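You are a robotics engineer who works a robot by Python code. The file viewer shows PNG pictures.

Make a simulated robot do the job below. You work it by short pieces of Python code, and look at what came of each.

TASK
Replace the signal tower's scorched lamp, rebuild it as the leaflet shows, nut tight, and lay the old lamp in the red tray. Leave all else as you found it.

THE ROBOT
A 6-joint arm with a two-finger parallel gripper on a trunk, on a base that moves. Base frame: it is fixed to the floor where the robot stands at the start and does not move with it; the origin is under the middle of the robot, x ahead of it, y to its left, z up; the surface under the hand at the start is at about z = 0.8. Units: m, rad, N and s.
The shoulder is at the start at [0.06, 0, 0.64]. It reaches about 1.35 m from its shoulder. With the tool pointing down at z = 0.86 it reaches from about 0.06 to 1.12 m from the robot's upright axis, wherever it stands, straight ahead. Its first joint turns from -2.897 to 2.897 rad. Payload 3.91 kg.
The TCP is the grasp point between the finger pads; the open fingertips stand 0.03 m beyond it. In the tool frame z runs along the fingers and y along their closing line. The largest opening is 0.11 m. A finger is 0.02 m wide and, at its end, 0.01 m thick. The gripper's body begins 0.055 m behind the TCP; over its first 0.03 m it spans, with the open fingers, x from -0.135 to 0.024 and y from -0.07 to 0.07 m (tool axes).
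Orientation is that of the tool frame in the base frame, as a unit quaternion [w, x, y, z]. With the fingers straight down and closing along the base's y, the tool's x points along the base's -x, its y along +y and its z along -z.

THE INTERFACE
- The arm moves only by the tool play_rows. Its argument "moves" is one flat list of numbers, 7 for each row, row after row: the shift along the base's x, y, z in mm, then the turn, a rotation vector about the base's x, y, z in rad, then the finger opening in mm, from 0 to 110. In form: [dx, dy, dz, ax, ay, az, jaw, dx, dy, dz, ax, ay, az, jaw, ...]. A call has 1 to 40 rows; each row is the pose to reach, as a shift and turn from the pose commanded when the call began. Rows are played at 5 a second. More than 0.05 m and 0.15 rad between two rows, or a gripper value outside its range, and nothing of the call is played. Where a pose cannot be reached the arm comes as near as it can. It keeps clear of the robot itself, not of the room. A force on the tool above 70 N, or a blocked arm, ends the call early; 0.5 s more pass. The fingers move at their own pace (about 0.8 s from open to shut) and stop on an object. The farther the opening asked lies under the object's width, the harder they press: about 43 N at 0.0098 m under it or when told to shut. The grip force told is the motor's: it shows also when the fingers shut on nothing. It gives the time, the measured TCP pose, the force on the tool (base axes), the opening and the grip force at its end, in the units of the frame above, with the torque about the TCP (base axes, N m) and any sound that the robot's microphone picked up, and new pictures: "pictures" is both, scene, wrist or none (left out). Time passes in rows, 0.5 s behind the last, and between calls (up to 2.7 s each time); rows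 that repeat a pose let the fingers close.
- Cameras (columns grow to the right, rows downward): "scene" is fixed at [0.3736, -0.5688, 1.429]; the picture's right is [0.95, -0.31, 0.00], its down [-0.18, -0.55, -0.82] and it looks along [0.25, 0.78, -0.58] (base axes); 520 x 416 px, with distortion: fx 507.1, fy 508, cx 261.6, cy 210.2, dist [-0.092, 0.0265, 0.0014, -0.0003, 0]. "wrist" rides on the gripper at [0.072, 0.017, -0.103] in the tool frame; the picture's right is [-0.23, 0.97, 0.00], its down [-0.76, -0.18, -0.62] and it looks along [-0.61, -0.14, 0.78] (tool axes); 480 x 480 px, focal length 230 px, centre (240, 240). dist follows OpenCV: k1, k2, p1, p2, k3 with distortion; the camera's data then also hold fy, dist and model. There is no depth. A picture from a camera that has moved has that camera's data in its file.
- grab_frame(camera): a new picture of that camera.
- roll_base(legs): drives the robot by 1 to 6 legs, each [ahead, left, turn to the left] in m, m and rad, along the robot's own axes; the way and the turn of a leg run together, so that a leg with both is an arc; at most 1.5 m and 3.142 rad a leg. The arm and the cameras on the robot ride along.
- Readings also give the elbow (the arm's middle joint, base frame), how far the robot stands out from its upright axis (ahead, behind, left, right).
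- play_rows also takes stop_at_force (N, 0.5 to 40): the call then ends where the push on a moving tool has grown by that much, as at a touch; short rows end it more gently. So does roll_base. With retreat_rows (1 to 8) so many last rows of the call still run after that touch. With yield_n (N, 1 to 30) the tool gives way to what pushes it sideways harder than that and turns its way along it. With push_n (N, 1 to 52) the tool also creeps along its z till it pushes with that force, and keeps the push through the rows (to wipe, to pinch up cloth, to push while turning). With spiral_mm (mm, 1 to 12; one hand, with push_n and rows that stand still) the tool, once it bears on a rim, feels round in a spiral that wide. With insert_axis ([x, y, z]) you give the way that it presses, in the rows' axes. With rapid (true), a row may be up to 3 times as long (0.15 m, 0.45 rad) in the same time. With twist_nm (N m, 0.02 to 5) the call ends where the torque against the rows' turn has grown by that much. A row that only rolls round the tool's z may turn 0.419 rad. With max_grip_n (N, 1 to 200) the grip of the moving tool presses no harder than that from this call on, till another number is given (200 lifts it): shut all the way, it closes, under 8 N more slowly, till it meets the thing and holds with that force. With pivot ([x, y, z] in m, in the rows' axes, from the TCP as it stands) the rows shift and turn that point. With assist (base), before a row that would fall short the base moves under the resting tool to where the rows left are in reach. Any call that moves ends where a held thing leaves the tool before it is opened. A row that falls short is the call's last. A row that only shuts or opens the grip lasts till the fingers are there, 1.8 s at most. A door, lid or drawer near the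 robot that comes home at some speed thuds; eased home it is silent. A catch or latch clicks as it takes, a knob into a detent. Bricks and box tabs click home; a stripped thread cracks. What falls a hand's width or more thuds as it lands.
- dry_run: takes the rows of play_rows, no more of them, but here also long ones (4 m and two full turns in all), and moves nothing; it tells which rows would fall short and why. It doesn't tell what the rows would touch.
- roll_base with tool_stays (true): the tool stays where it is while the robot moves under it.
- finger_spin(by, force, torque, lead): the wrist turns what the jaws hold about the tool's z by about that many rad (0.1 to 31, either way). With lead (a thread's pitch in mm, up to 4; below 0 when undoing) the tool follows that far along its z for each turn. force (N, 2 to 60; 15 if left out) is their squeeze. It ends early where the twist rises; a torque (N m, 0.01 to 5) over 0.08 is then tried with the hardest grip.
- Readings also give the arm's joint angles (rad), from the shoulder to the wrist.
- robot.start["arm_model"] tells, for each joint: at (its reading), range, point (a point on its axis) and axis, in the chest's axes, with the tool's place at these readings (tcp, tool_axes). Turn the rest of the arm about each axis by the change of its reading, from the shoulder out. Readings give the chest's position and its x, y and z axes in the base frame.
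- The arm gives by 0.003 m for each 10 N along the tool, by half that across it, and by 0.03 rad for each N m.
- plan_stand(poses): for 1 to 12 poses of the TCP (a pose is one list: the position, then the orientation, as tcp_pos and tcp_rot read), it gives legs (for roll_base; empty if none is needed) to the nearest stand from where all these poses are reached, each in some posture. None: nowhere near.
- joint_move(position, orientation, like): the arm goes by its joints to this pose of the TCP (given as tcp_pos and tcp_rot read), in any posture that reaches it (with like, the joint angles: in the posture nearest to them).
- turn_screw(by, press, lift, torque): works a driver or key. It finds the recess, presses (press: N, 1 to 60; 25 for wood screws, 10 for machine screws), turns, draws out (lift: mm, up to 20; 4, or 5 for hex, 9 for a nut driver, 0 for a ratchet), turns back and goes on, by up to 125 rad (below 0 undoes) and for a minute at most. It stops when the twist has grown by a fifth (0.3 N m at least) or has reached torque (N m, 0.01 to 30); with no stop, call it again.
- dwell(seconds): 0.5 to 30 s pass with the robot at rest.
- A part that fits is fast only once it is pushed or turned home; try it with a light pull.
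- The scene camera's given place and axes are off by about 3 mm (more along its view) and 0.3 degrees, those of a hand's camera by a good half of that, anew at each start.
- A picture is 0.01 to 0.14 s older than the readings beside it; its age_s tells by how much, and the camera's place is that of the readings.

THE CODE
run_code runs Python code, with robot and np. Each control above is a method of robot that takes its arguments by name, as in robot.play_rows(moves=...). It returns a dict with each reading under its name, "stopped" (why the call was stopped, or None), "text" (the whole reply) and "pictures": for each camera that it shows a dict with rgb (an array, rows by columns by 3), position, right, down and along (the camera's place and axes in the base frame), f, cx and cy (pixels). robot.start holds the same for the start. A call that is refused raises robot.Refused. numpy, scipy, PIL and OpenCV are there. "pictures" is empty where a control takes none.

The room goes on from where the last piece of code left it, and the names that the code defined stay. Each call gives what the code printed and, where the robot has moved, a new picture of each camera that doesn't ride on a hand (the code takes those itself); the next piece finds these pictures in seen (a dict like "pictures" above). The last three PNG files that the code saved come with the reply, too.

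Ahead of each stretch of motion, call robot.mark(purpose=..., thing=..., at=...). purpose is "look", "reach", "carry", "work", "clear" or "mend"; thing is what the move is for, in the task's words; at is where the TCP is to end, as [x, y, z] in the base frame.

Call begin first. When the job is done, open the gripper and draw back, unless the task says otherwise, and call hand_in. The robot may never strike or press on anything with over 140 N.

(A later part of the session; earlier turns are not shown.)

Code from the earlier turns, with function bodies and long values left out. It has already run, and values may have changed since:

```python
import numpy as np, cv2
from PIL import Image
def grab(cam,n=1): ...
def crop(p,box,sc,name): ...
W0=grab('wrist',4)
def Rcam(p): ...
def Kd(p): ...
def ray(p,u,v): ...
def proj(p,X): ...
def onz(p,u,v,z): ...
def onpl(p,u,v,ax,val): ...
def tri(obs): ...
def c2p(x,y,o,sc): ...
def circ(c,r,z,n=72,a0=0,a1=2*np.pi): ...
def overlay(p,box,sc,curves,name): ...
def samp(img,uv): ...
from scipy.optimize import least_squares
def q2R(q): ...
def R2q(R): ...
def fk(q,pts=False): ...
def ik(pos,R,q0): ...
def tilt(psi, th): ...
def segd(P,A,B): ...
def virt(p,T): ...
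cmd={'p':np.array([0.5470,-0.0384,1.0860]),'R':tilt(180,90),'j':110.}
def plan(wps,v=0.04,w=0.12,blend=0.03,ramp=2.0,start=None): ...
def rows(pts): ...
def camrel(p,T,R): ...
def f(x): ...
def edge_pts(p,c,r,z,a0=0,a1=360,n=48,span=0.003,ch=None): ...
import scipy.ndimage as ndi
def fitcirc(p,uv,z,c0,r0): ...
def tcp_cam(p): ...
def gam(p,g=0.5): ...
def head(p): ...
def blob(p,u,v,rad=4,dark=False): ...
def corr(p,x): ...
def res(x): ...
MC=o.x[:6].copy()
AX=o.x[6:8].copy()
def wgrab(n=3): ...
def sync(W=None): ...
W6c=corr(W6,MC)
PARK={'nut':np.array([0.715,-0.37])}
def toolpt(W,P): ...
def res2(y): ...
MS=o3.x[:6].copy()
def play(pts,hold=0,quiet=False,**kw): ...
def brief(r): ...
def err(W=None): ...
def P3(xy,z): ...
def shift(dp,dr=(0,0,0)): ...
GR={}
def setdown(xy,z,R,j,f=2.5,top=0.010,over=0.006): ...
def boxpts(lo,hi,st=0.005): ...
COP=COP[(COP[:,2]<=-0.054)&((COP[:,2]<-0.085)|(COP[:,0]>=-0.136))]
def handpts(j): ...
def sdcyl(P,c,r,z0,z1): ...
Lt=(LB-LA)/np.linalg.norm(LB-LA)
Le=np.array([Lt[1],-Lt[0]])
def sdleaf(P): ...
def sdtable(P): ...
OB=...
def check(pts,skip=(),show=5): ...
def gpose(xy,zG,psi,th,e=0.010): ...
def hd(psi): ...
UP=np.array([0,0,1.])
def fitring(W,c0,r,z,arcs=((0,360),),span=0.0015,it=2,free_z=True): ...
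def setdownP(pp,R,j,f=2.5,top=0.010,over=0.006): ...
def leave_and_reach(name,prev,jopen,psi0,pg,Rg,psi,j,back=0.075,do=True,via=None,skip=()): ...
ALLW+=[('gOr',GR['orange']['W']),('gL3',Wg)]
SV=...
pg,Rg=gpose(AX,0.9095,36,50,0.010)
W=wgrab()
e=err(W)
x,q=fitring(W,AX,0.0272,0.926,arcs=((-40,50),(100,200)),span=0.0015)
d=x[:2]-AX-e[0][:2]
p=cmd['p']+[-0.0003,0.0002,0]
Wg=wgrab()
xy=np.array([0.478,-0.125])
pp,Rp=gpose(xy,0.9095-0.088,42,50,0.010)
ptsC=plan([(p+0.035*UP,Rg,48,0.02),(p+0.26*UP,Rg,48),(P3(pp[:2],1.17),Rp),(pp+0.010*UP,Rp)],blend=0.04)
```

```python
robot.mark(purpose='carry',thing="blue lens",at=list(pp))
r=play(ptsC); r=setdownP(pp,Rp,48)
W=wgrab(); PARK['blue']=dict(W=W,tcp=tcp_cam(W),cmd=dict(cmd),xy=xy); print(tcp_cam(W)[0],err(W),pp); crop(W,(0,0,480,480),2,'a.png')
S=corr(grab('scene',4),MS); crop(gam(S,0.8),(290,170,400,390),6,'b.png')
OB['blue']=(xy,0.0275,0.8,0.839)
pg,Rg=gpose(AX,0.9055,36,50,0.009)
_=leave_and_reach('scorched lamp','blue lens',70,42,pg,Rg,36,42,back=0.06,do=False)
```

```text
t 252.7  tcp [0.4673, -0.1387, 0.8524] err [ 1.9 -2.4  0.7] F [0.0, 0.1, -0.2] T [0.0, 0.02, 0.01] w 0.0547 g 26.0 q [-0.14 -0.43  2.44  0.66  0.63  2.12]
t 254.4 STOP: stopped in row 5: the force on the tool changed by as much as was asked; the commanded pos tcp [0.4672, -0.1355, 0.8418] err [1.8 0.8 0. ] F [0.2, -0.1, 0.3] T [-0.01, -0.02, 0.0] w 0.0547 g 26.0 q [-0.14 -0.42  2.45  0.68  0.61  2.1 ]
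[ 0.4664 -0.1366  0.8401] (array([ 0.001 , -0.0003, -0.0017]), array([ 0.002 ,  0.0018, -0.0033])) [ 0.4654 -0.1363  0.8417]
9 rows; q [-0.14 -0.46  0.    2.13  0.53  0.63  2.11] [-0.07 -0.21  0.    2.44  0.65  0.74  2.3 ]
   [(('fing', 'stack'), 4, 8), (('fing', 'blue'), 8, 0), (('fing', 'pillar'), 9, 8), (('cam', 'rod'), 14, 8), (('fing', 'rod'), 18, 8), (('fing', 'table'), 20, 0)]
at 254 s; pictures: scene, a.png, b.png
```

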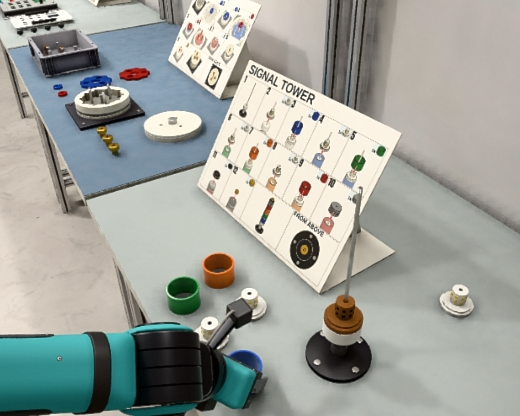

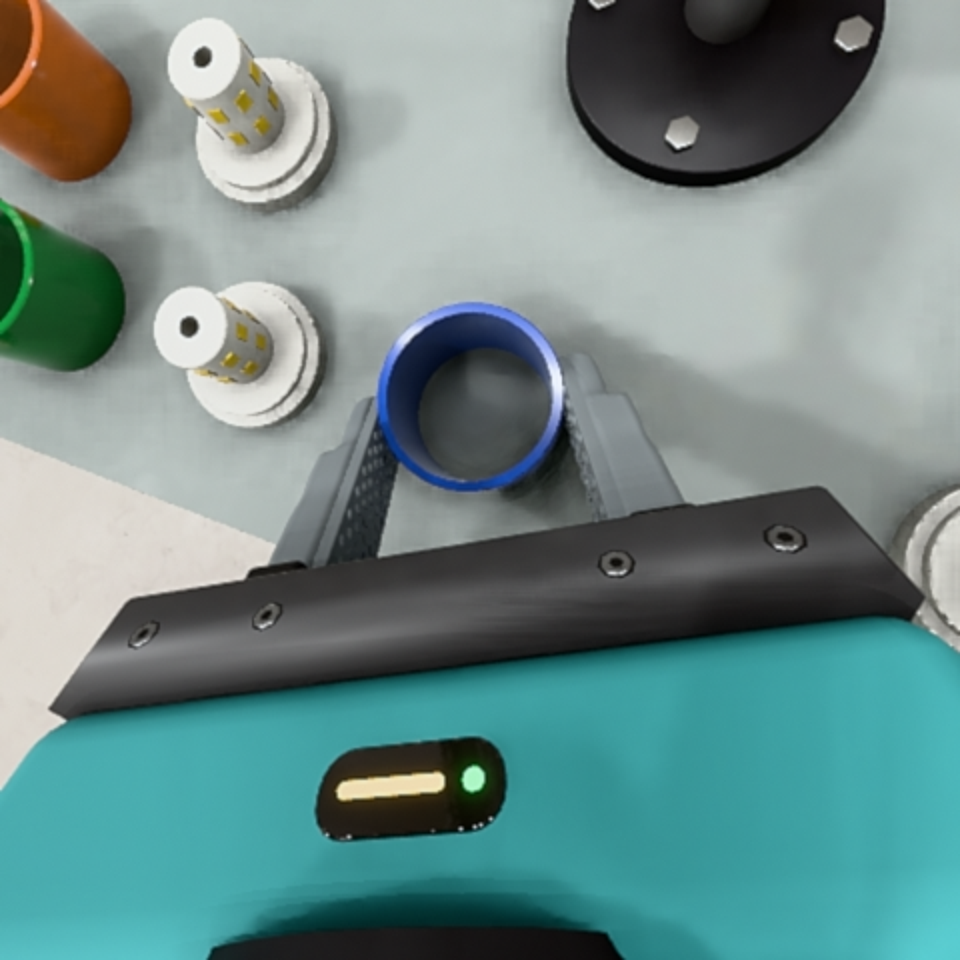

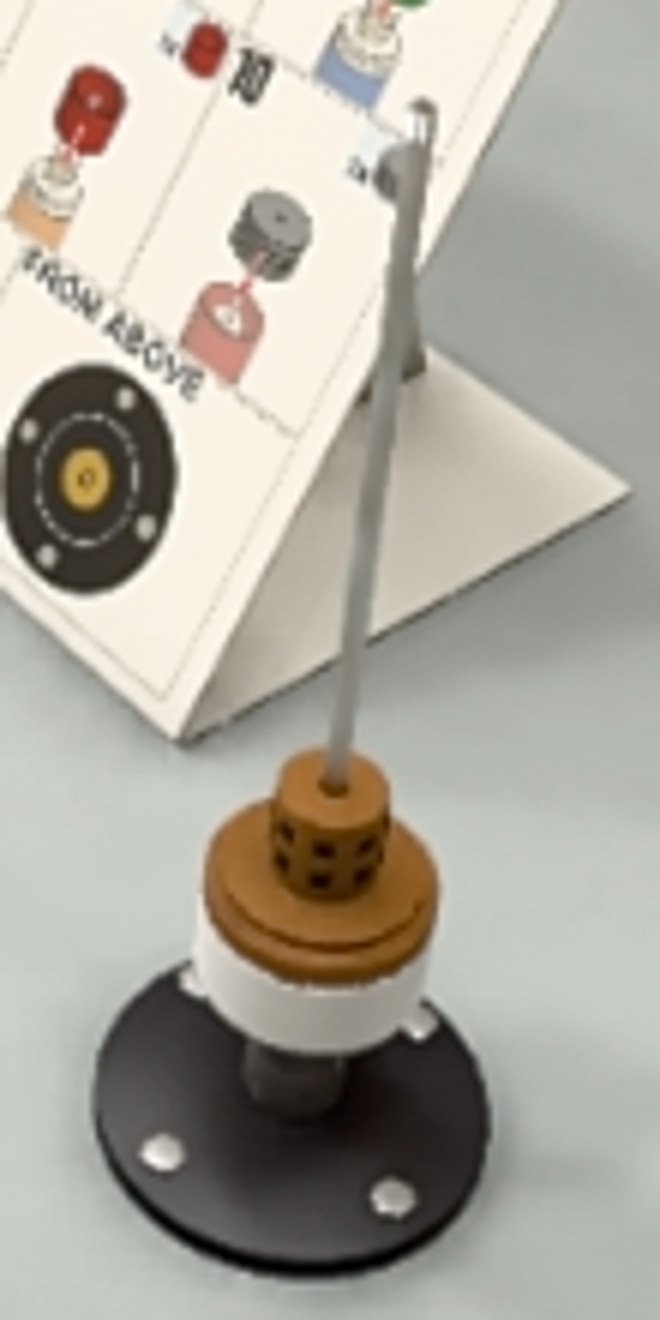

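```python
r=leave_and_reach('scorched lamp','blue lens',70,42,pg,Rg,36,42,back=0.06)
W=wgrab(); e=err(W); print(e); ALLW.append(('L1',W))
overlay(W,(150,110,330,290),5,[circ(AX,0.0275,0.8885),circ(AX,0.0125,0.9195)],'a.png')
crop(GR['L2top']['W'],(360,0,480,180),6,'b.png'); crop(W6c,(0,70,80,190),8,'c.png')
```

```text
9 rows; q [-0.14 -0.46  0.    2.13  0.53  0.63  2.11] [-0.07 -0.21  0.    2.44  0.65  0.74  2.3 ]
   [(('fing', 'stack'), 4, 8), (('fing', 'blue'), 8, 0), (('fing', 'pillar'), 9, 8), (('cam', 'rod'), 14, 8), (('fing', 'rod'), 18, 8), (('fing', 'table'), 20, 0)]
t 257.6  tcp [0.6169, -0.1377, 0.9275] err [ 1.6 -1.5  0.6] F [0.1, -0.3, -0.1] T [-0.01, 0.0, 0.0] w 0.0421 g 0.1 q [-0.12 -0.21  2.13  0.53  0.65  2.31]
(array([ 0.0008, -0.0006, -0.0007]), array([-0.0053, -0.0006,  0.0005]))
at 258 s; pictures: scene, a.png, b.png, c.png
```

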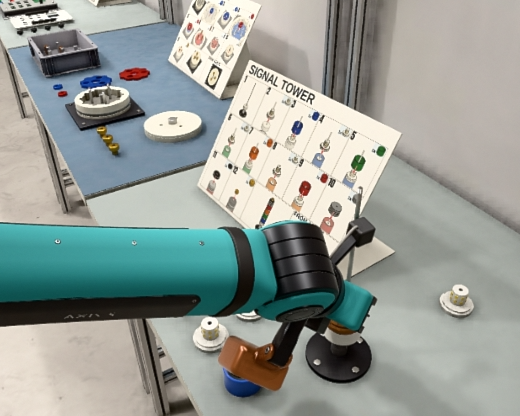

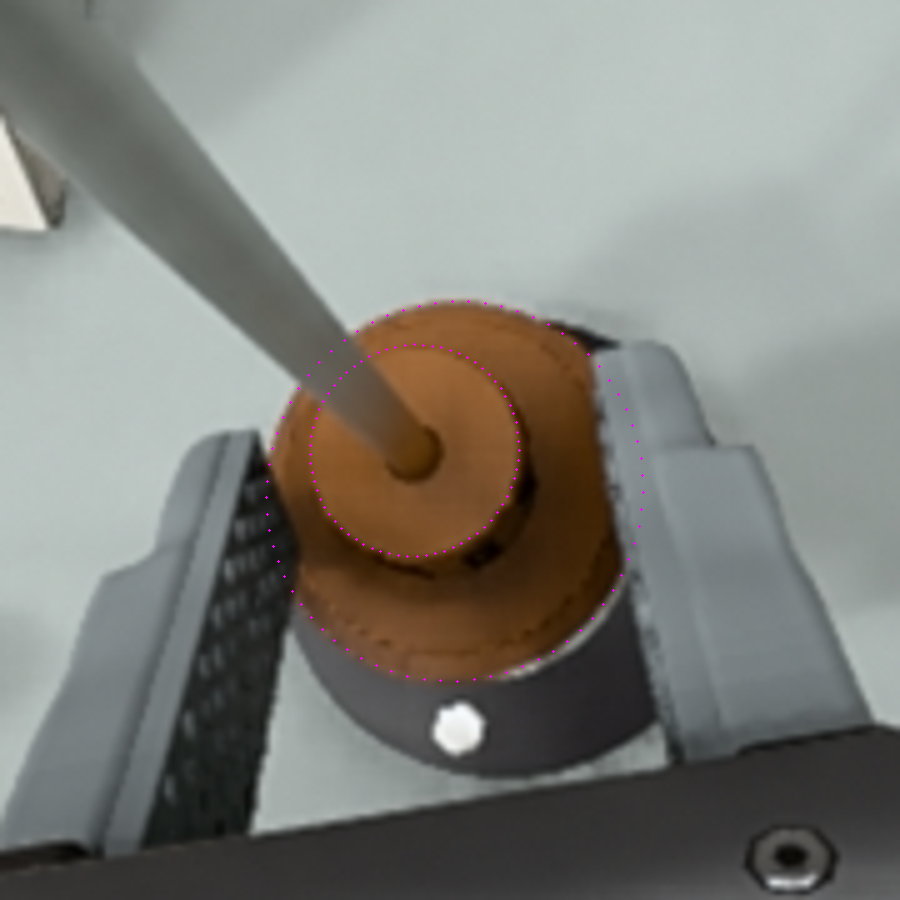

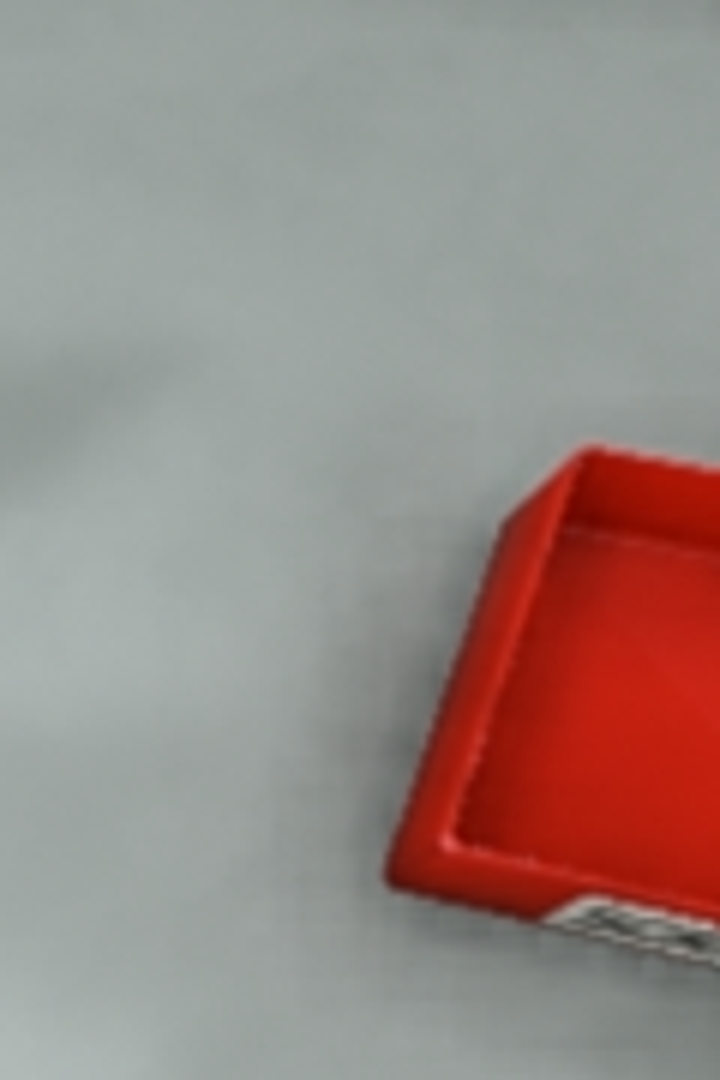

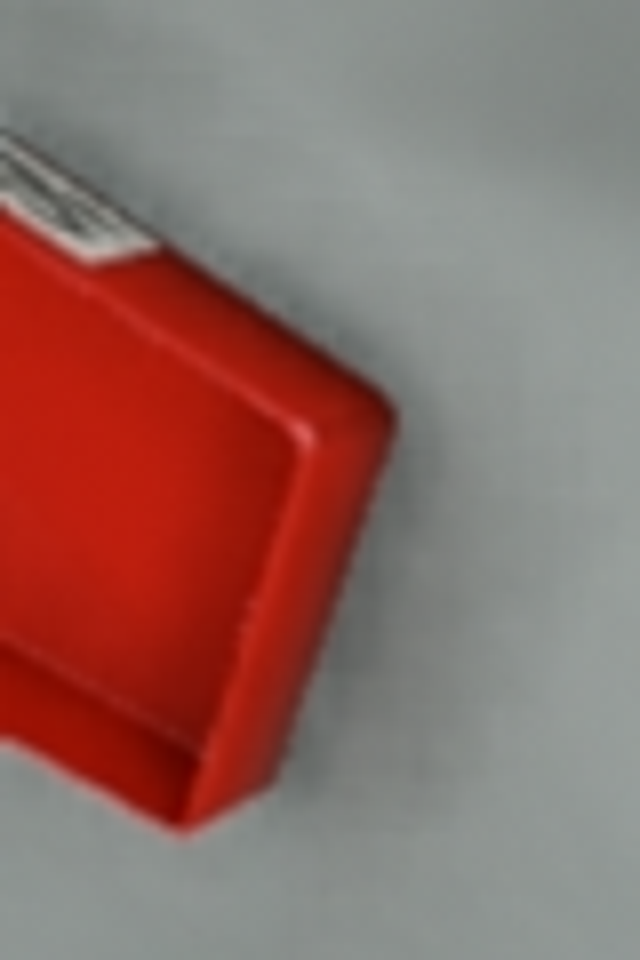

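```python
p=cmd['p']+0.001*hd(126)
r=play([(p,Rg,36),(p,Rg,17)],hold=2)
Wg=wgrab(); GR['L1']=dict(W=Wg,tcp=tcp_cam(Wg),cmd=dict(cmd)); print(GR['L1']['tcp'][0],err(Wg)); ALLW.append(('gL1',Wg))
Wt=GR['L2top']['W']
T1_=onz(Wt,*c2p(386,884,(360,0),6),0.801); T2_=onz(Wt,*c2p(503,523,(360,0),6),0.801); T3_=onz(corr(W0,MC),*c2p(258,1168,(0,170),8),0.801)
print(T1_,T2_,T3_,onz(W6c,*c2p(400,412,(0,70),8),0.801),onz(W6c,*c2p(275,788,(0,70),8),0.801))
for z in (0.825,0.83,0.835,0.84): print(z,onz(Wt,*c2p(445,843,(360,0),6),z),onz(Wt,*c2p(588,445,(360,0),6),z),onz(W6c,*c2p(308,435,(0,70),8),z))
```

```text
t 258.7  tcp [0.6172, -0.1373, 0.9267] err [ 2.5 -1.9 -0.2] F [-0.33, 0.0, 0.65] T [-0.04, -0.03, -0.03] w 0.0231 g 26.2 q [-0.13 -0.21  2.13  0.53  0.65  2.31]
[ 0.6157 -0.1348  0.9258] (array([ 0.001 ,  0.0006, -0.0011]), array([-0.0041,  0.0001, -0.0015]))
[ 0.8965 -0.3266  0.801 ] [ 1.0087 -0.3092  0.801 ] [ 0.9117 -0.4728  0.801 ] [ 0.8949 -0.325   0.801 ] [ 1.0064 -0.3086  0.801 ]
0.825 [ 0.8987 -0.3271  0.825 ] [ 1.0164 -0.3123  0.825 ] [ 0.8967 -0.3275  0.825 ]
0.83 [ 0.8954 -0.3252  0.83  ] [ 1.0118 -0.3106  0.83  ] [ 0.8928 -0.3257  0.83  ]
0.835 [ 0.8922 -0.3232  0.835 ] [ 1.0072 -0.3088  0.835 ] [ 0.889  -0.3239  0.835 ]
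0.84 [ 0.889  -0.3213  0.84  ] [ 1.0027 -0.3071  0.84  ] [ 0.8851 -0.3222  0.84  ]
at 259 s; pictures: scene
```

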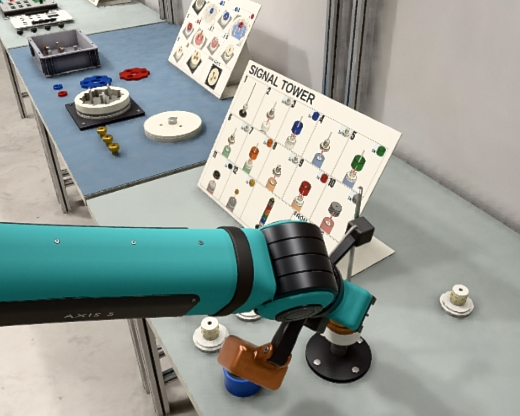

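```python
TC=[np.array([0.896,-0.326]),np.array([1.008,-0.309]),np.array([1.029,-0.456]),np.array([0.917,-0.473])]
for i in range(4):
    for k,t in enumerate(np.linspace(0,1,12,endpoint=False)): OB['tray%d_%d'%(i,k)]=(TC[i]*(1-t)+TC[(i+1)%4]*t,0.004,0.8,0.832)
del OB['pillar']; OB['stack']=(AX,0.0275,0.8,0.882)
xy=np.array([0.96,-0.392]); pp,Rp=gpose(xy,0.9055-0.0805+0.003,32,50,0.009)
ptsC=plan([(p+0.21*UP,Rg,17,0.03),(p+0.27*UP,Rg,17,0.035),(P3((0.76,-0.31),1.19),Rp),(pp+0.16*UP,Rp),(pp+0.05*UP,Rp)],blend=0.03); check(ptsC+[(pp,Rp,44)],show=8)
robot.mark(purpose='carry',thing="scorched lamp",at=list(pp))
r=play(ptsC)
W=wgrab(); print(err(W)); ALLW.append(('tray',W))
overlay(W,(0,0,480,480),2,[np.array([P3(c,0.831) for c in TC]),circ(xy,0.0275,0.804)],'a.png')
```

```text
27 rows; q [-0.13 -0.24  0.    1.34  0.36  0.67  1.92] [0.25 0.4  0.   2.12 0.71 1.18 2.56]
   [(('fing', 'rod'), 5, 0), (('cop', 'table'), 12, 26), (('cam', 'rod'), 14, 0), (('fing', 'tray3_8'), 15, 26), (('fing', 'tray3_9'), 17, 26), (('fing', 'tray3_7'), 18, 26), (('fing', 'table'), 19, 26), (('fing', 'tray3_6'), 22, 26)]
t 265.3  tcp [0.947, -0.4018, 0.8984] err [ 2.2 -0.3 -1. ] F [0.0, -0.5, -1.2] T [0.0, -0.01, -0.02] w 0.0231 g 26.5 q [0.26 0.37 1.49 0.66 0.87 2.  ]
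(array([ 0.0008,  0.0019, -0.0023]), array([ 0.0034,  0.003 , -0.0032]))
at 265 s; pictures: scene, a.png
```

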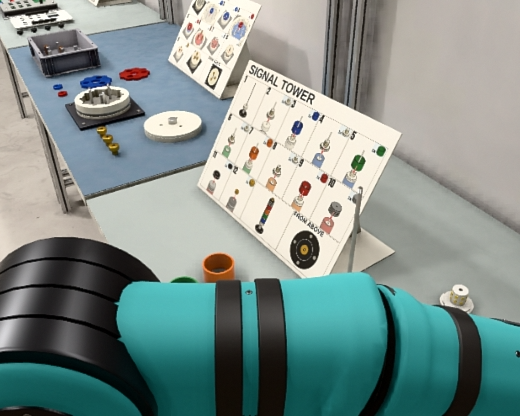

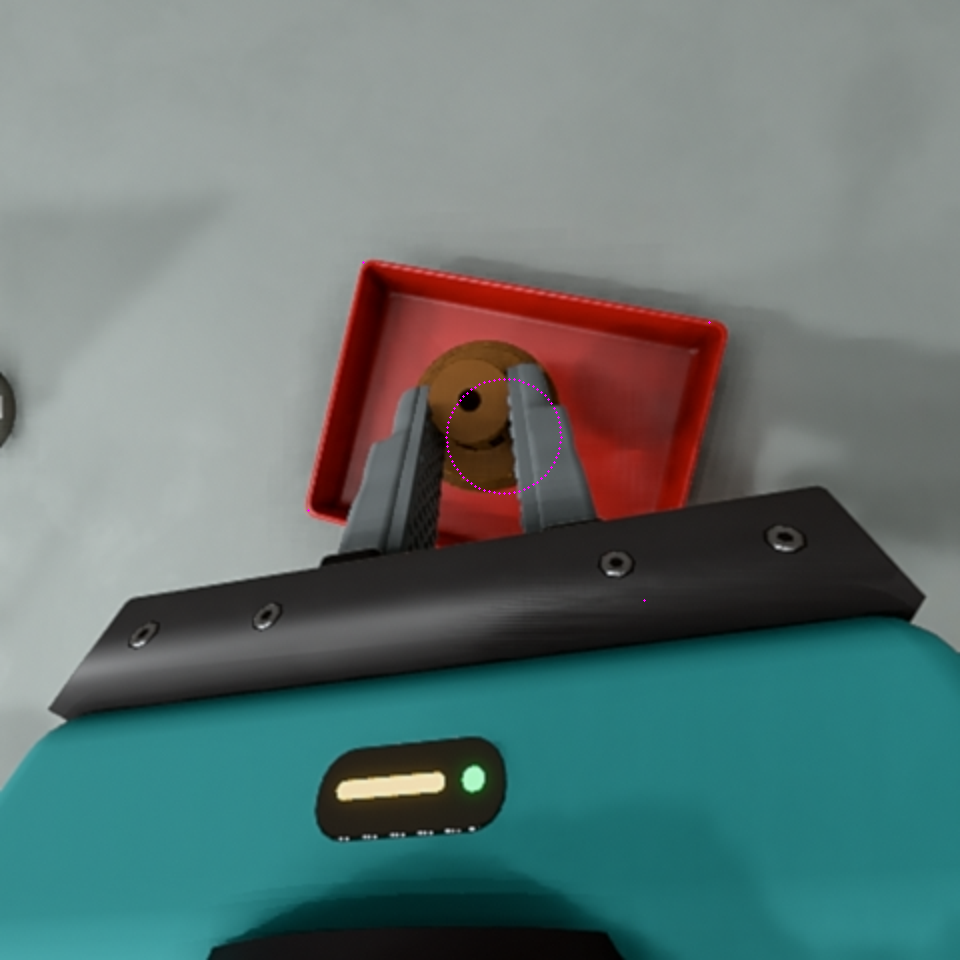

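```python
pp=pp+0.003*hd(10)
r=play(plan([(pp+0.012*UP,Rp,17,0.025)])); r=setdownP(pp,Rp,17,top=0.012,over=0.007)
W=wgrab(); print(tcp_cam(W)[0],err(W),pp); crop(W,(0,0,480,480),2,'a.png'); Wtray=W
OB['old']=(xy+0.003*hd(10)[:2],0.0275,0.8,0.815); OB['oldp']=(xy+0.003*hd(10)[:2],0.0125,0.8,0.842)
obs=[]
for nm,w_ in ALLW:
    uv=proj(w_,(0.863,-0.095,0.838))[0]
    if nm in('W2','W6','Wcap','tL3','tL2','Wor','gOr') and 3<uv[0]<476 and 3<uv[1]<260:
        q=blob(w_,*uv,3,True); obs.append((w_,*q)); print(nm,onz(w_,*q,0.838))
SPX,e_=tri(obs); print(SPX,e_)
OB['spare']=(SPX,0.0275,0.8,0.812); OB['sparep']=(SPX,0.0125,0.8,0.838)
for ps,th in [(72,51),(80,51),(88,51)]:
    pg,Rg=gpose(SPX,0.826,ps,th,0.008)
    _=leave_and_reach('spare lamp','scorched lamp',44,32,pg,Rg,ps,44,back=0.05,do=False,via=[(P3((0.90,-0.30),0.93),tilt(55,51),44)])
    check([(pg,Rg,44)],show=7)
```

```text
t 266.6  tcp [0.9498, -0.4002, 0.8613] err [ 2.1  0.8 -0.1] F [0.9, -0.2, -0.3] T [0.05, 0.02, 0.02] w 0.0231 g 26.0 q [0.26 0.39 1.53 0.7  0.82 1.95]
t 268.2 STOP: stopped in row 6: the force on the tool changed by as much as was asked; the commanded pos tcp [0.9509, -0.4025, 0.8507] err [ 3.2 -1.5  0. ] F [0.2, 0.2, -0.3] T [0.04, 0.0, 0.02] w 0.0231 g 26.1 q [0.26 0.4  1.54 0.7  0.81 1.93]
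[ 0.9482 -0.4027  0.8497] (array([ 0.0004, -0.0017, -0.001 ]), array([ 0.0016,  0.003 , -0.0019])) [ 0.9477 -0.401   0.8494]
W2 [ 0.862  -0.0944  0.838 ]
W6 [ 0.8616 -0.0954  0.838 ]
Wcap [ 0.8608 -0.0938  0.838 ]
Traceback (most recent call last):
  File "code58", line 10, in <module>
    q=blob(w_,*uv,3,True); obs.append((w_,*q)); print(nm,onz(w_,*q,0.838))
  File "code21", line 6, in blob
    w_=np.clip((s-s.min())/(s.max()-s.min())-0.4,0,0.25); yy,xx=np.mgrid[y0-rad:y0+rad+1,x0-rad:x0+rad+1]; w_=w_*(np.hypot(xx-u,yy-v)<=rad+.3)
                  ~~~~~^^
ValueError: zero-size array to reduction operation minimum which has no identity
at 268 s; pictures: scene, a.png
```

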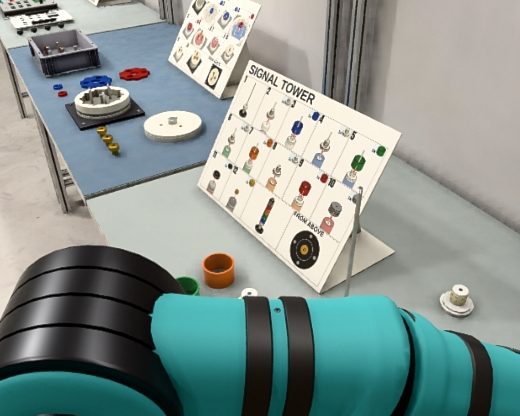

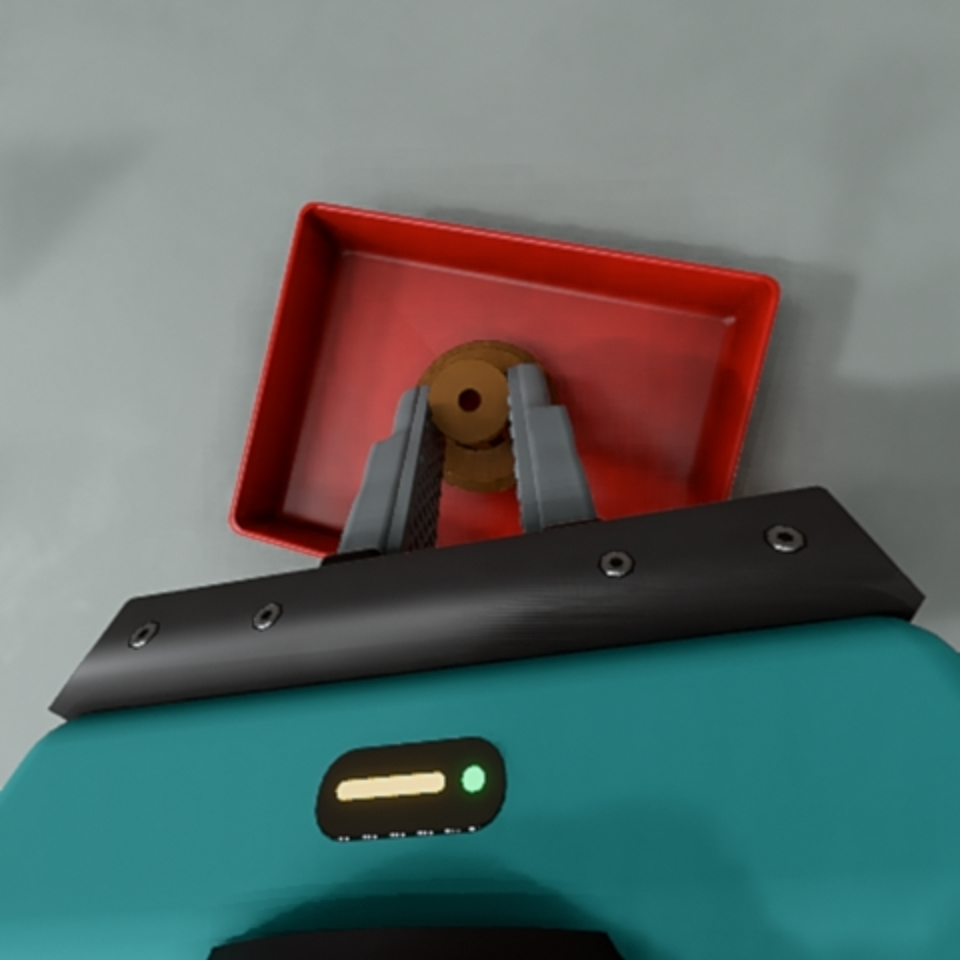

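```python
obs=[]
for nm,w_ in ALLW:
    uv=proj(w_,(0.862,-0.095,0.838))[0]
    if nm in('W2','W6','Wcap','tL3','tL2') and 8<uv[0]<470 and 8<uv[1]<260:
        q=blob(w_,*uv,3,True); obs.append((w_,*q)); print(nm,onz(w_,*q,0.838))
SPX,e_=tri(obs); print(SPX,e_)
OB['spare']=(SPX,0.0275,0.8,0.812); OB['sparep']=(SPX,0.0125,0.8,0.838)
for ps,th in [(72,51),(80,51),(88,51)]:
    pg,Rg=gpose(SPX,0.826,ps,th,0.008)
    _=leave_and_reach('spare lamp','scorched lamp',44,32,pg,Rg,ps,44,back=0.05,do=False,via=[(P3((0.90,-0.30),0.93),tilt(55,51),44)])
    check([(pg,Rg,44)],show=7)
# tighter hull of the side block from the later views
keep=np.ones(len(COP),bool)
for S_,W_ in SV:
    im=S_['rgb'].astype(int); m=((im[...,0]-im[...,2]>30)&(im[...,0]>im[...,1]+12))
    c0=proj(S_,toolpt(W_,(-0.11,-0.02,-0.10)))[0]; yy,xx=np.mgrid[:416,:520]; m&=np.hypot(xx-c0[0],yy-c0[1])<60
    lab,n=ndi.label(ndi.binary_closing(m,iterations=1)); k=np.argmax(np.bincount(lab.ravel())[1:])+1
    hull=cv2.convexHull(np.argwhere(lab==k)[:,::-1].astype(np.int32)); M=np.zeros((416,520),np.uint8); cv2.fillConvexPoly(M,hull,1); M=cv2.dilate(M,np.ones((7,7),np.uint8))
    uv=proj(S_,toolpt(W_,COP)).round().astype(int); keep&=(M[np.clip(uv[:,1],0,415),np.clip(uv[:,0],0,519)]>0)|(uv[:,1]>410)
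    C2=COP[keep]; t=np.radians(50); h=(C2[:,0]-0.01)*np.cos(t)+(0.03-C2[:,2])*np.sin(t); print(len(C2),h.min().round(4),C2[h.argmin()])
```

```text
W2 [ 0.862  -0.0944  0.838 ]
W6 [ 0.8616 -0.0954  0.838 ]
Wcap [ 0.8608 -0.0938  0.838 ]
tL3 [ 0.8615 -0.0938  0.838 ]
tL2 [ 0.8638 -0.0939  0.838 ]
[ 0.8632 -0.0942  0.8359] [array([ 0.13, -0.21]), array([0.28, 0.32]), array([0.64, 0.28]), array([ 0.46, -0.22]), array([-0.15,  1.03])]
13 rows; q [-0.05  0.3   0.    1.51  0.68  0.81  1.54] [0.26 0.4  0.   1.66 0.76 1.09 1.97]
   [(('fing', 'spare'), 7, 12), (('fing', 'oldp'), 10, 0), (('fing', 'sparep'), 10, 12), (('cop', 'table'), 14, 12), (('fing', 'old'), 15, 0), (('fing', 'table'), 18, 12)]
1 rows; q [-0.05  0.33  0.    1.65  0.76  1.03  1.57] [-0.05  0.33  0.    1.65  0.76  1.03  1.57]
   [(('fing', 'spare'), 7, 0), (('fing', 'sparep'), 10, 0), (('cop', 'table'), 14, 0), (('fing', 'table'), 18, 0), (('arm', 'rod'), 43, 0), (('cop', 'tray0_0'), 63, 0), (('cop', 'tray0_1'), 66, 0)]
13 rows; q [-0.04  0.33  0.    1.51  0.68  0.81  1.45] [0.26 0.4  0.   1.61 0.75 1.19 1.97]
   [(('fing', 'spare'), 7, 12), (('fing', 'oldp'), 10, 0), (('fing', 'sparep'), 10, 12), (('cop', 'table'), 14, 12), (('fing', 'old'), 15, 0), (('fing', 'table'), 18, 12)]
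1 rows; q [-0.04  0.37  0.    1.6   0.75  1.13  1.47] [-0.04  0.37  0.    1.6   0.75  1.13  1.47]
   [(('fing', 'spare'), 7, 0), (('fing', 'sparep'), 10, 0), (('cop', 'table'), 14, 0), (('fing', 'table'), 18, 0), (('arm', 'rod'), 47, 0), (('cop', 'tray0_0'), 59, 0), (('cop', 'tray0_1'), 59, 0)]
14 rows; q [-0.04  0.33  0.    1.51  0.68  0.81  1.36] [0.26 0.4  0.   1.55 0.73 1.3  1.97]
   [(('fing', 'spare'), 7, 13), (('fing', 'oldp'), 10, 0), (('fing', 'sparep'), 10, 13), (('cop', 'table'), 14, 13), (('fing', 'old'), 15, 0), (('fing', 'table'), 18, 13)]
1 rows; q [-0.04  0.4   0.    1.55  0.73  1.23  1.38] [-0.04  0.4   0.    1.55  0.73  1.23  1.38]
   [(('fing', 'spare'), 7, 0), (('fing', 'sparep'), 10, 0), (('cop', 'table'), 14, 0), (('fing', 'table'), 18, 0), (('arm', 'rod'), 48, 0), (('cop', 'tray0_0'), 59, 0), (('cop', 'tray0_1'), 59, 0)]
10544 -0.0177 [-0.12  -0.001 -0.056]
10141 -0.0177 [-0.12  -0.001 -0.056]
10128 -0.0177 [-0.12  -0.001 -0.056]
9710 -0.015 [-0.123 -0.013 -0.062]
9613 -0.015 [-0.123 -0.013 -0.062]
9612 -0.015 [-0.123 -0.013 -0.062]
at 268 s; pictures: none, as the robot has not moved
```

```python
shift((0.0005,0,-0.001))
pg,Rg=gpose(SPX,0.825,76,50,0.009)
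r=leave_and_reach('spare lamp','scorched lamp',44,32,pg,Rg,76,44,back=0.05,via=[(P3((0.90,-0.30),0.93),tilt(55,50),44)])
W=wgrab(); e=err(W); print(e); Wsp=W
overlay(W,(150,110,330,290),5,[circ(SPX,0.0275,0.808),circ(SPX,0.0125,0.838)],'a.png')
S=corr(grab('scene',4),MS); crop(gam(S,0.8),(370,200,520,380),6,'b.png')
```

```text
13 rows; q [-0.04  0.32  0.    1.51  0.68  0.81  1.48] [0.26 0.4  0.   1.64 0.78 1.14 1.97]
   [(('fing', 'spare'), 5, 12), (('cop', 'table'), 9, 12), (('fing', 'oldp'), 9, 0), (('fing', 'sparep'), 10, 12), (('fing', 'old'), 14, 0), (('fing', 'table'), 16, 12)]
t 272.4  tcp [0.86, -0.1101, 0.8482] err [1.2 1.5 1.8] F [0.9, 0.1, -0.7] T [0.04, 0.0, 0.03] w 0.0443 g 0.1 q [-0.04  0.34  1.63  0.78  1.08  1.5 ]
(array([-0.0004,  0.0005, -0.0005]), array([ 0.0045,  0.0008, -0.0019]))
at 272 s; pictures: scene, a.png, b.png
```

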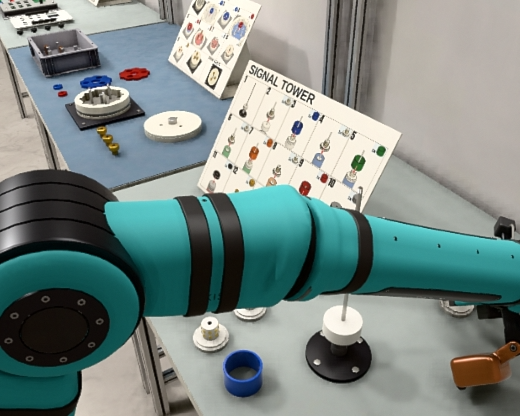

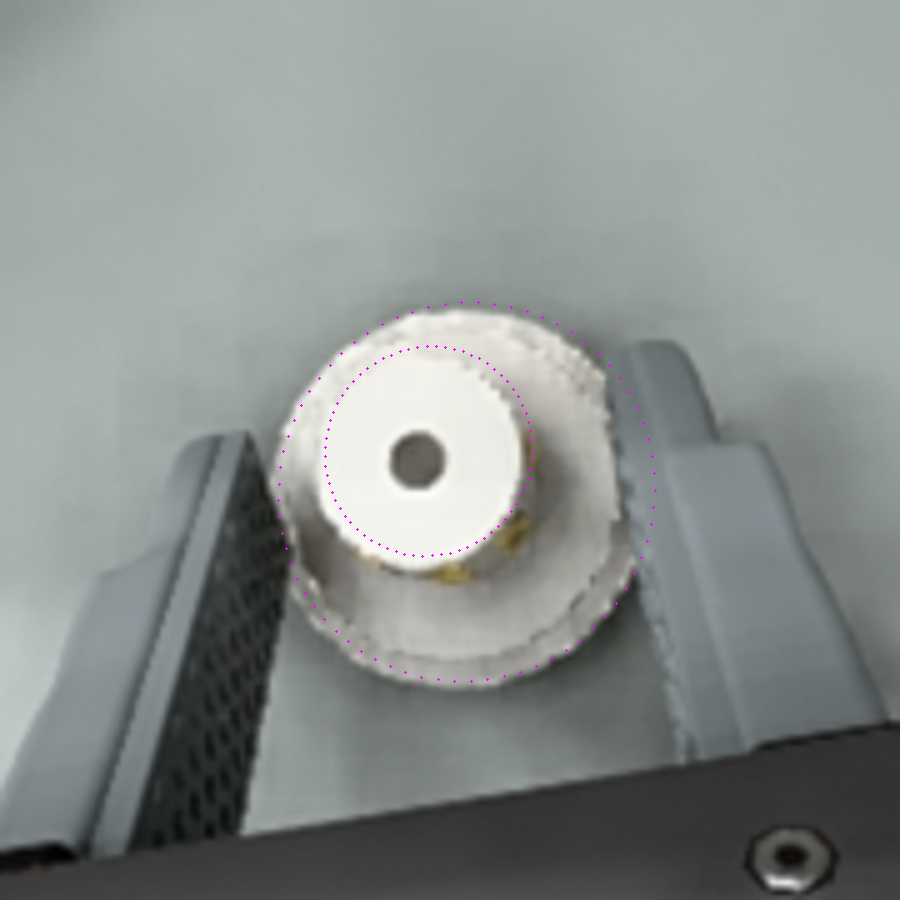

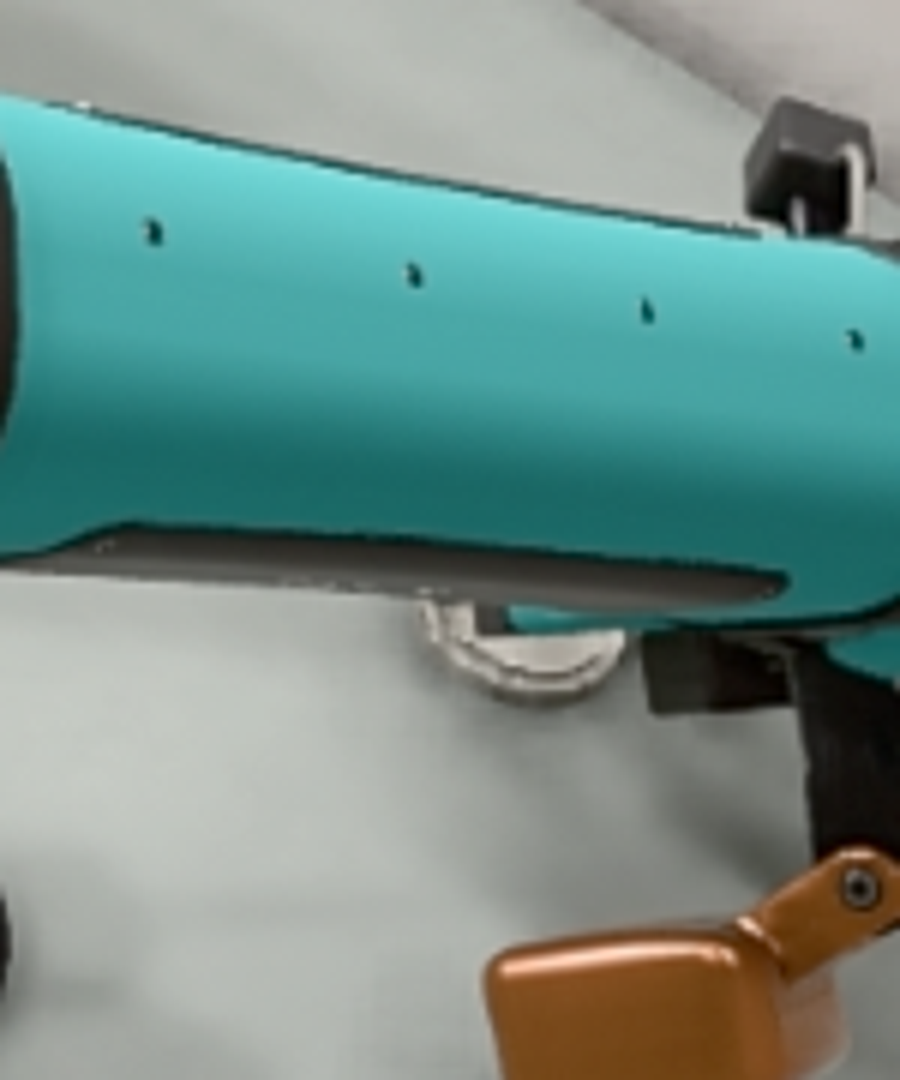

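```python
p=cmd['p']+0.0005*hd(166)-0.0014*hd(76)
r=play([(p,Rg,36),(p,Rg,17)],hold=2)
Wg=wgrab(); print(tcp_cam(Wg)[0],err(Wg)); Wspg=Wg
print(blob(Wg,234,199,8,True),blob(GR['L2top']['W'],234,199,8,True),blob(PARK['L2']['W'],234,199,8,True))
ph,Rh=gpose(AX,0.825+(1.105-0.801)+0.006,36,50,0.009)
ptsC=plan([(p+0.10*UP,Rg,17),(P3((0.80,-0.14),1.17),tilt(60,50)),(ph+0.025*UP,Rh),(ph,Rh,17,0.02)],blend=0.06); check(ptsC,skip=[('fing','sparep'),('fing','spare')],show=6); print(ph)
print([ (round(np.linalg.norm(q[0][:2]+0.018*hd(45)[:2]-AX),3),round(q[0][2]-0.0454,3)) for q in ptsC[-8:]])
# leaflet plane
D=dict(ALLW); sift=cv2.SIFT_create(contrastThreshold=0.02)
def up(W,s=2): return cv2.resize(cv2.cvtColor(W['rgb'],cv2.COLOR_RGB2GRAY),None,fx=s,fy=s,interpolation=cv2.INTER_CUBIC)
PL=dict(o=np.array([0.652,0.0,0.803]),t=np.r_[Lt,0],s=np.r_[Le*0.147,0.265]/np.hypot(0.147,0.265))
def rect(W,sc=1500,PL=PL):
    a,b=np.meshgrid(np.arange(0,0.43,1/sc),np.arange(0,0.30,1/sc)); X=PL['o']+a[...,None]*PL['t']+b[...,None]*PL['s']
    Y=(X-W['position'])@Rcam(W).T; u=Y[...,0]/Y[...,2]*W['f']+240; v=Y[...,1]/Y[...,2]*W['f']+240
    ok=(Y[...,2]>0.05)&(u>2)&(u<477)&(v>2)&(v<np.where(abs(u-240)<130,160,235))
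    return cv2.remap(cv2.cvtColor(W['rgb'],cv2.COLOR_RGB2GRAY),u.astype(np.float32),v.astype(np.float32),cv2.INTER_CUBIC),ok,X
ims=[rect(D[k]) for k in ('tL2','tL3','W5','Wl3')]
Image.fromarray(np.vstack([np.hstack([(i*o)[::-1,::-1] for i,o,_ in ims[:2]]),np.hstack([(i*o)[::-1,::-1] for i,o,_ in ims[2:]])])).save('a.png')
```

```text
t 273.5  tcp [0.8603, -0.1145, 0.8484] err [ 2.3 -1.7  2. ] F [0.28, 0.34, 0.1] T [0.03, -0.02, -0.01] w 0.0247 g 31.5 q [-0.04  0.34  1.64  0.78  1.08  1.5 ]
[ 0.8588 -0.1141  0.8454] (array([ 0.0008, -0.0013, -0.001 ]), array([ 0.0054,  0.0009, -0.0034]))
(np.float64(234.21215486813156), np.float64(198.99921329075846)) (np.float64(234.0079800498753), np.float64(198.70654133896028)) (np.float64(234.0263561209467), np.float64(198.68773545732515))
16 rows; q [-0.13 -0.23  0.    1.36  0.36  1.04  1.51] [-0.03  0.34  0.    1.73  0.77  1.3   2.56]
   [(('cop', 'table'), 19, 0), (('fing', 'rod'), 23, 15), (('fing', 'table'), 26, 0), (('arm', 'rod'), 48, 0), (('cop', 'tray0_0'), 61, 0), (('cop', 'tray0_1'), 63, 0)]
[ 0.6153 -0.1362  1.1564]
[(np.float64(0.181), np.float64(1.102)), (np.float64(0.149), np.float64(1.123)), (np.float64(0.111), np.float64(1.129)), (np.float64(0.072), np.float64(1.131)), (np.float64(0.033), np.float64(1.134)), (np.float64(0.002), np.float64(1.13)), (np.float64(0.003), np.float64(1.116)), (np.float64(0.003), np.float64(1.111))]
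at 274 s; pictures: scene, a.png
```

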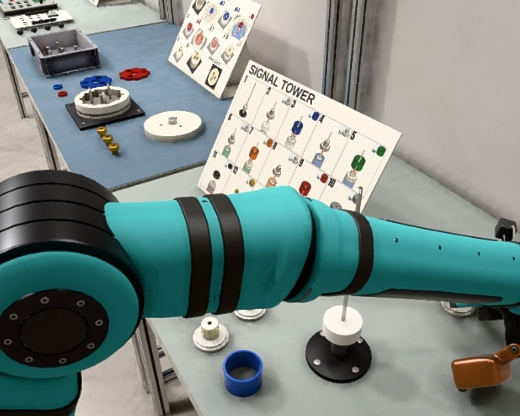

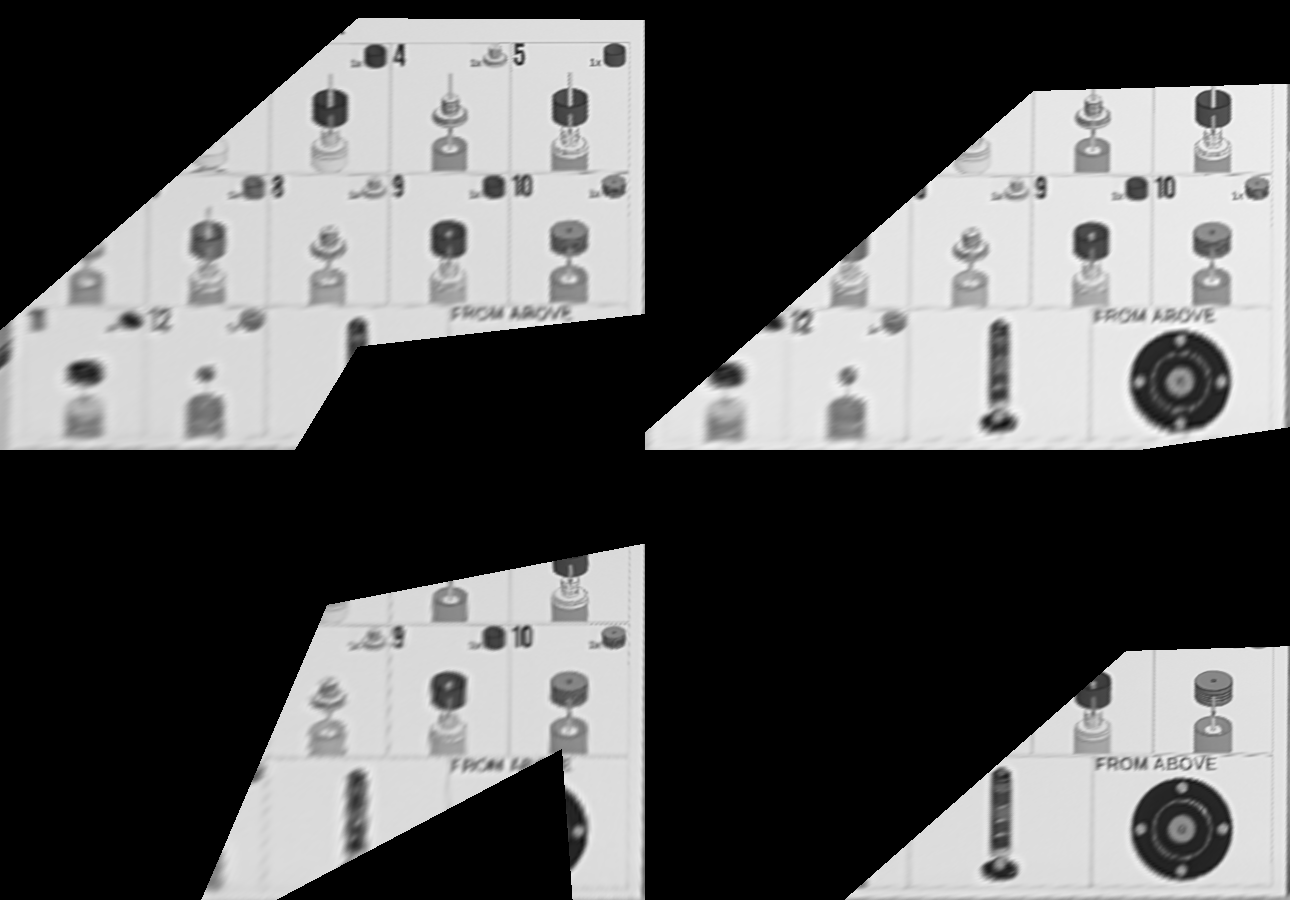

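```python
def warp(W,X):
    Y=(X-W['position'])@Rcam(W).T; u=Y[...,0]/Y[...,2]*W['f']+240; v=Y[...,1]/Y[...,2]*W['f']+240
    lim=np.where((u>140)&(u<345),np.where((u>195)&(u<290),150,178),300-(u-60)*0.16-12)
    ok=(Y[...,2]>0.05)&(u>2)&(u<477)&(v>2)&(v<lim)
    g=cv2.cvtColor(W['rgb'],cv2.COLOR_RGB2GRAY).astype(np.float32)
    return cv2.remap(g,u.astype(np.float32),v.astype(np.float32),cv2.INTER_CUBIC),ok
def patches():
    out=[]; k=np.arange(-24,25)/1200.
    for a in np.arange(0.025,0.40,0.025):
        for b in np.arange(0.02,0.28,0.025): out.append((PL['o']+a*PL['t']+b*PL['s'],PL['t'],PL['s'],k))
    ex,ey=np.array([1.,0,0]),np.array([0,1.,0])
    for c in [(0.896,-0.326,0.815),(1.008,-0.309,0.815),(*PARK['nut'][:2],0.815),(0.838,0.06,0.803)]: out.append((np.array(c),ex,ey,k*1.3))
    return out
def localize(W,Wr,it=2,verbose=True):
    Wc=W; M=[]
    for _ in range(it):
        M=[]
        for c,ta,tb,k in patches():
            X=c+k[None,:,None]*ta+k[:,None,None]*tb
            A,oa=warp(Wr,X); B,ob=warp(Wc,X)
            if not(oa.all() and ob.all()) or A.std()<9: continue
            gy,gx=np.gradient(cv2.GaussianBlur(A,(0,0),1.2)); H=np.array([[(gx*gx).sum(),(gx*gy).sum()],[(gx*gy).sum(),(gy*gy).sum()]])
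            if np.linalg.eigvalsh(H)[0]<4000: continue
            try: cc,T=cv2.findTransformECC(A,B,np.eye(2,3,dtype=np.float32),cv2.MOTION_TRANSLATION,(3,60,1e-5),None,5)
            except cv2.error: continue
            if cc<0.9: continue
            st=k[1]-k[0]; M.append((c,proj(Wc,c+T[0,2]*st*ta+T[1,2]*st*tb)[0]))
        X=np.array([m[0] for m in M]); U=np.array([m[1] for m in M])
        o=least_squares(lambda x:np.r_[(proj(corr(W,x),X)-U).ravel()/0.15,x[:3]/0.0015,x[3:]/0.005],np.zeros(6),loss='soft_l1',x_scale=0.001)
        Wc=corr(W,o.x)
    if verbose: print('localize n',len(M),'rms px',(np.sqrt(np.mean(o.fun[:-6]**2))*0.15).round(3),'corr',o.x.round(4))
    return Wc
def inhand(W,uv,dist):
    # point on a pixel's ray at a given depth below the camera
    return onz(W,*uv,W['position'][2]-dist)
REF=GR['L2top']['W']
uvr=blob(REF,234,199,8,True); DT=0.1335  # camera above the pillar's top
RODR=inhand(REF,uvr,DT)[:2]-0.0006*np.array([0.89,0.45]); print('rod in ref frame',RODR,REF['position'])
for k in ('tL3','Wl3','gL3','gL2','gL1'):
    Wc=localize(D[k] if k in D else dict(ALLW)[k],REF)
    if k=='tL3': print(k,onz(Wc,*c2p(397,403,(205,170),12),1.105))
    if k=='Wl3': print(k,onz(Wc,*c2p(120,492,(150,110),5),1.105),onz(Wc,*c2p(448,473,(150,110),5),1.0065))
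    if k=='gL3': print(k,onz(Wc,*c2p(40,478,(150,110),5),1.105),onz(Wc,*c2p(424,466,(150,110),5),1.0065))
    if k=='gL2': print(k,onz(Wc,*c2p(421,445,(150,110),5),0.9625))
robot.mark(purpose='carry',thing="new lamp",at=list(ph-0.2295*UP))
del OB['spare'],OB['sparep']
r=play(ptsC)
W=wgrab(); S=corr(grab('scene',6),MS); Wc=localize(W,REF); print(err(W),err(Wc))
uv=blob(W,234,199,8,True); print(uv,'lamp-rod mm',(inhand(Wc,uv,DT)[:2]-RODR)*1000,'dz vs ref',Wc['position'][2]-REF['position'][2])
crop(gam(S,1.2),(325,140,405,250),8,'c.png'); crop(W,(0,0,480,480),2,'a.png')
```

```text
rod in ref frame [ 0.6294 -0.1267] [ 0.6158 -0.1588  1.2638]
localize n 61 rms px 0.065 corr [ 0.0008 -0.     -0.0004 -0.0022 -0.0009  0.0004]
tL3 [ 0.6292 -0.1261  1.105 ]
localize n 15 rms px 0.096 corr [-0.0004  0.0005 -0.0017  0.0012 -0.0043 -0.0018]
Wl3 [ 0.6286 -0.1255  1.105 ] [ 0.6294 -0.1259  1.0065]
localize n 14 rms px 0.098 corr [-0.0005 -0.0002 -0.0034  0.0001 -0.004  -0.0024]
gL3 [ 0.6283 -0.1254  1.105 ] [ 0.6293 -0.1259  1.0065]
localize n 9 rms px 0.145 corr [ 0.0006 -0.0012 -0.0019  0.0029 -0.0036 -0.0017]
gL2 [ 0.6303 -0.126   0.9625]
localize n 2 rms px 0.087 corr [-0.0003 -0.0005  0.0002 -0.0001 -0.0034  0.002 ]
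t 277.2  tcp [0.6167, -0.1359, 1.1588] err [1.4 0.3 2.4] F [0.9, -0.3, -0.7] T [0.0, -0.02, 0.0] w 0.0247 g 31.6 q [-0.13 -0.23  1.72  0.36  1.04  2.56]
localize n 88 rms px 0.067 corr [ 0.0009 -0.0008 -0.0007 -0.0016 -0.0003  0.0014]
(array([-0.0016,  0.0005,  0.0006]), array([-0.0024, -0.0004, -0.0018])) (array([-0.0003, -0.    ,  0.0012]), array([-0.002 , -0.0022, -0.0006]))
(np.float64(234.2011731194483), np.float64(199.04872381095166)) lamp-rod mm [0.1538 0.6827] dz vs ref 0.02044039624482008
at 277 s; pictures: scene, c.png, a.png
```

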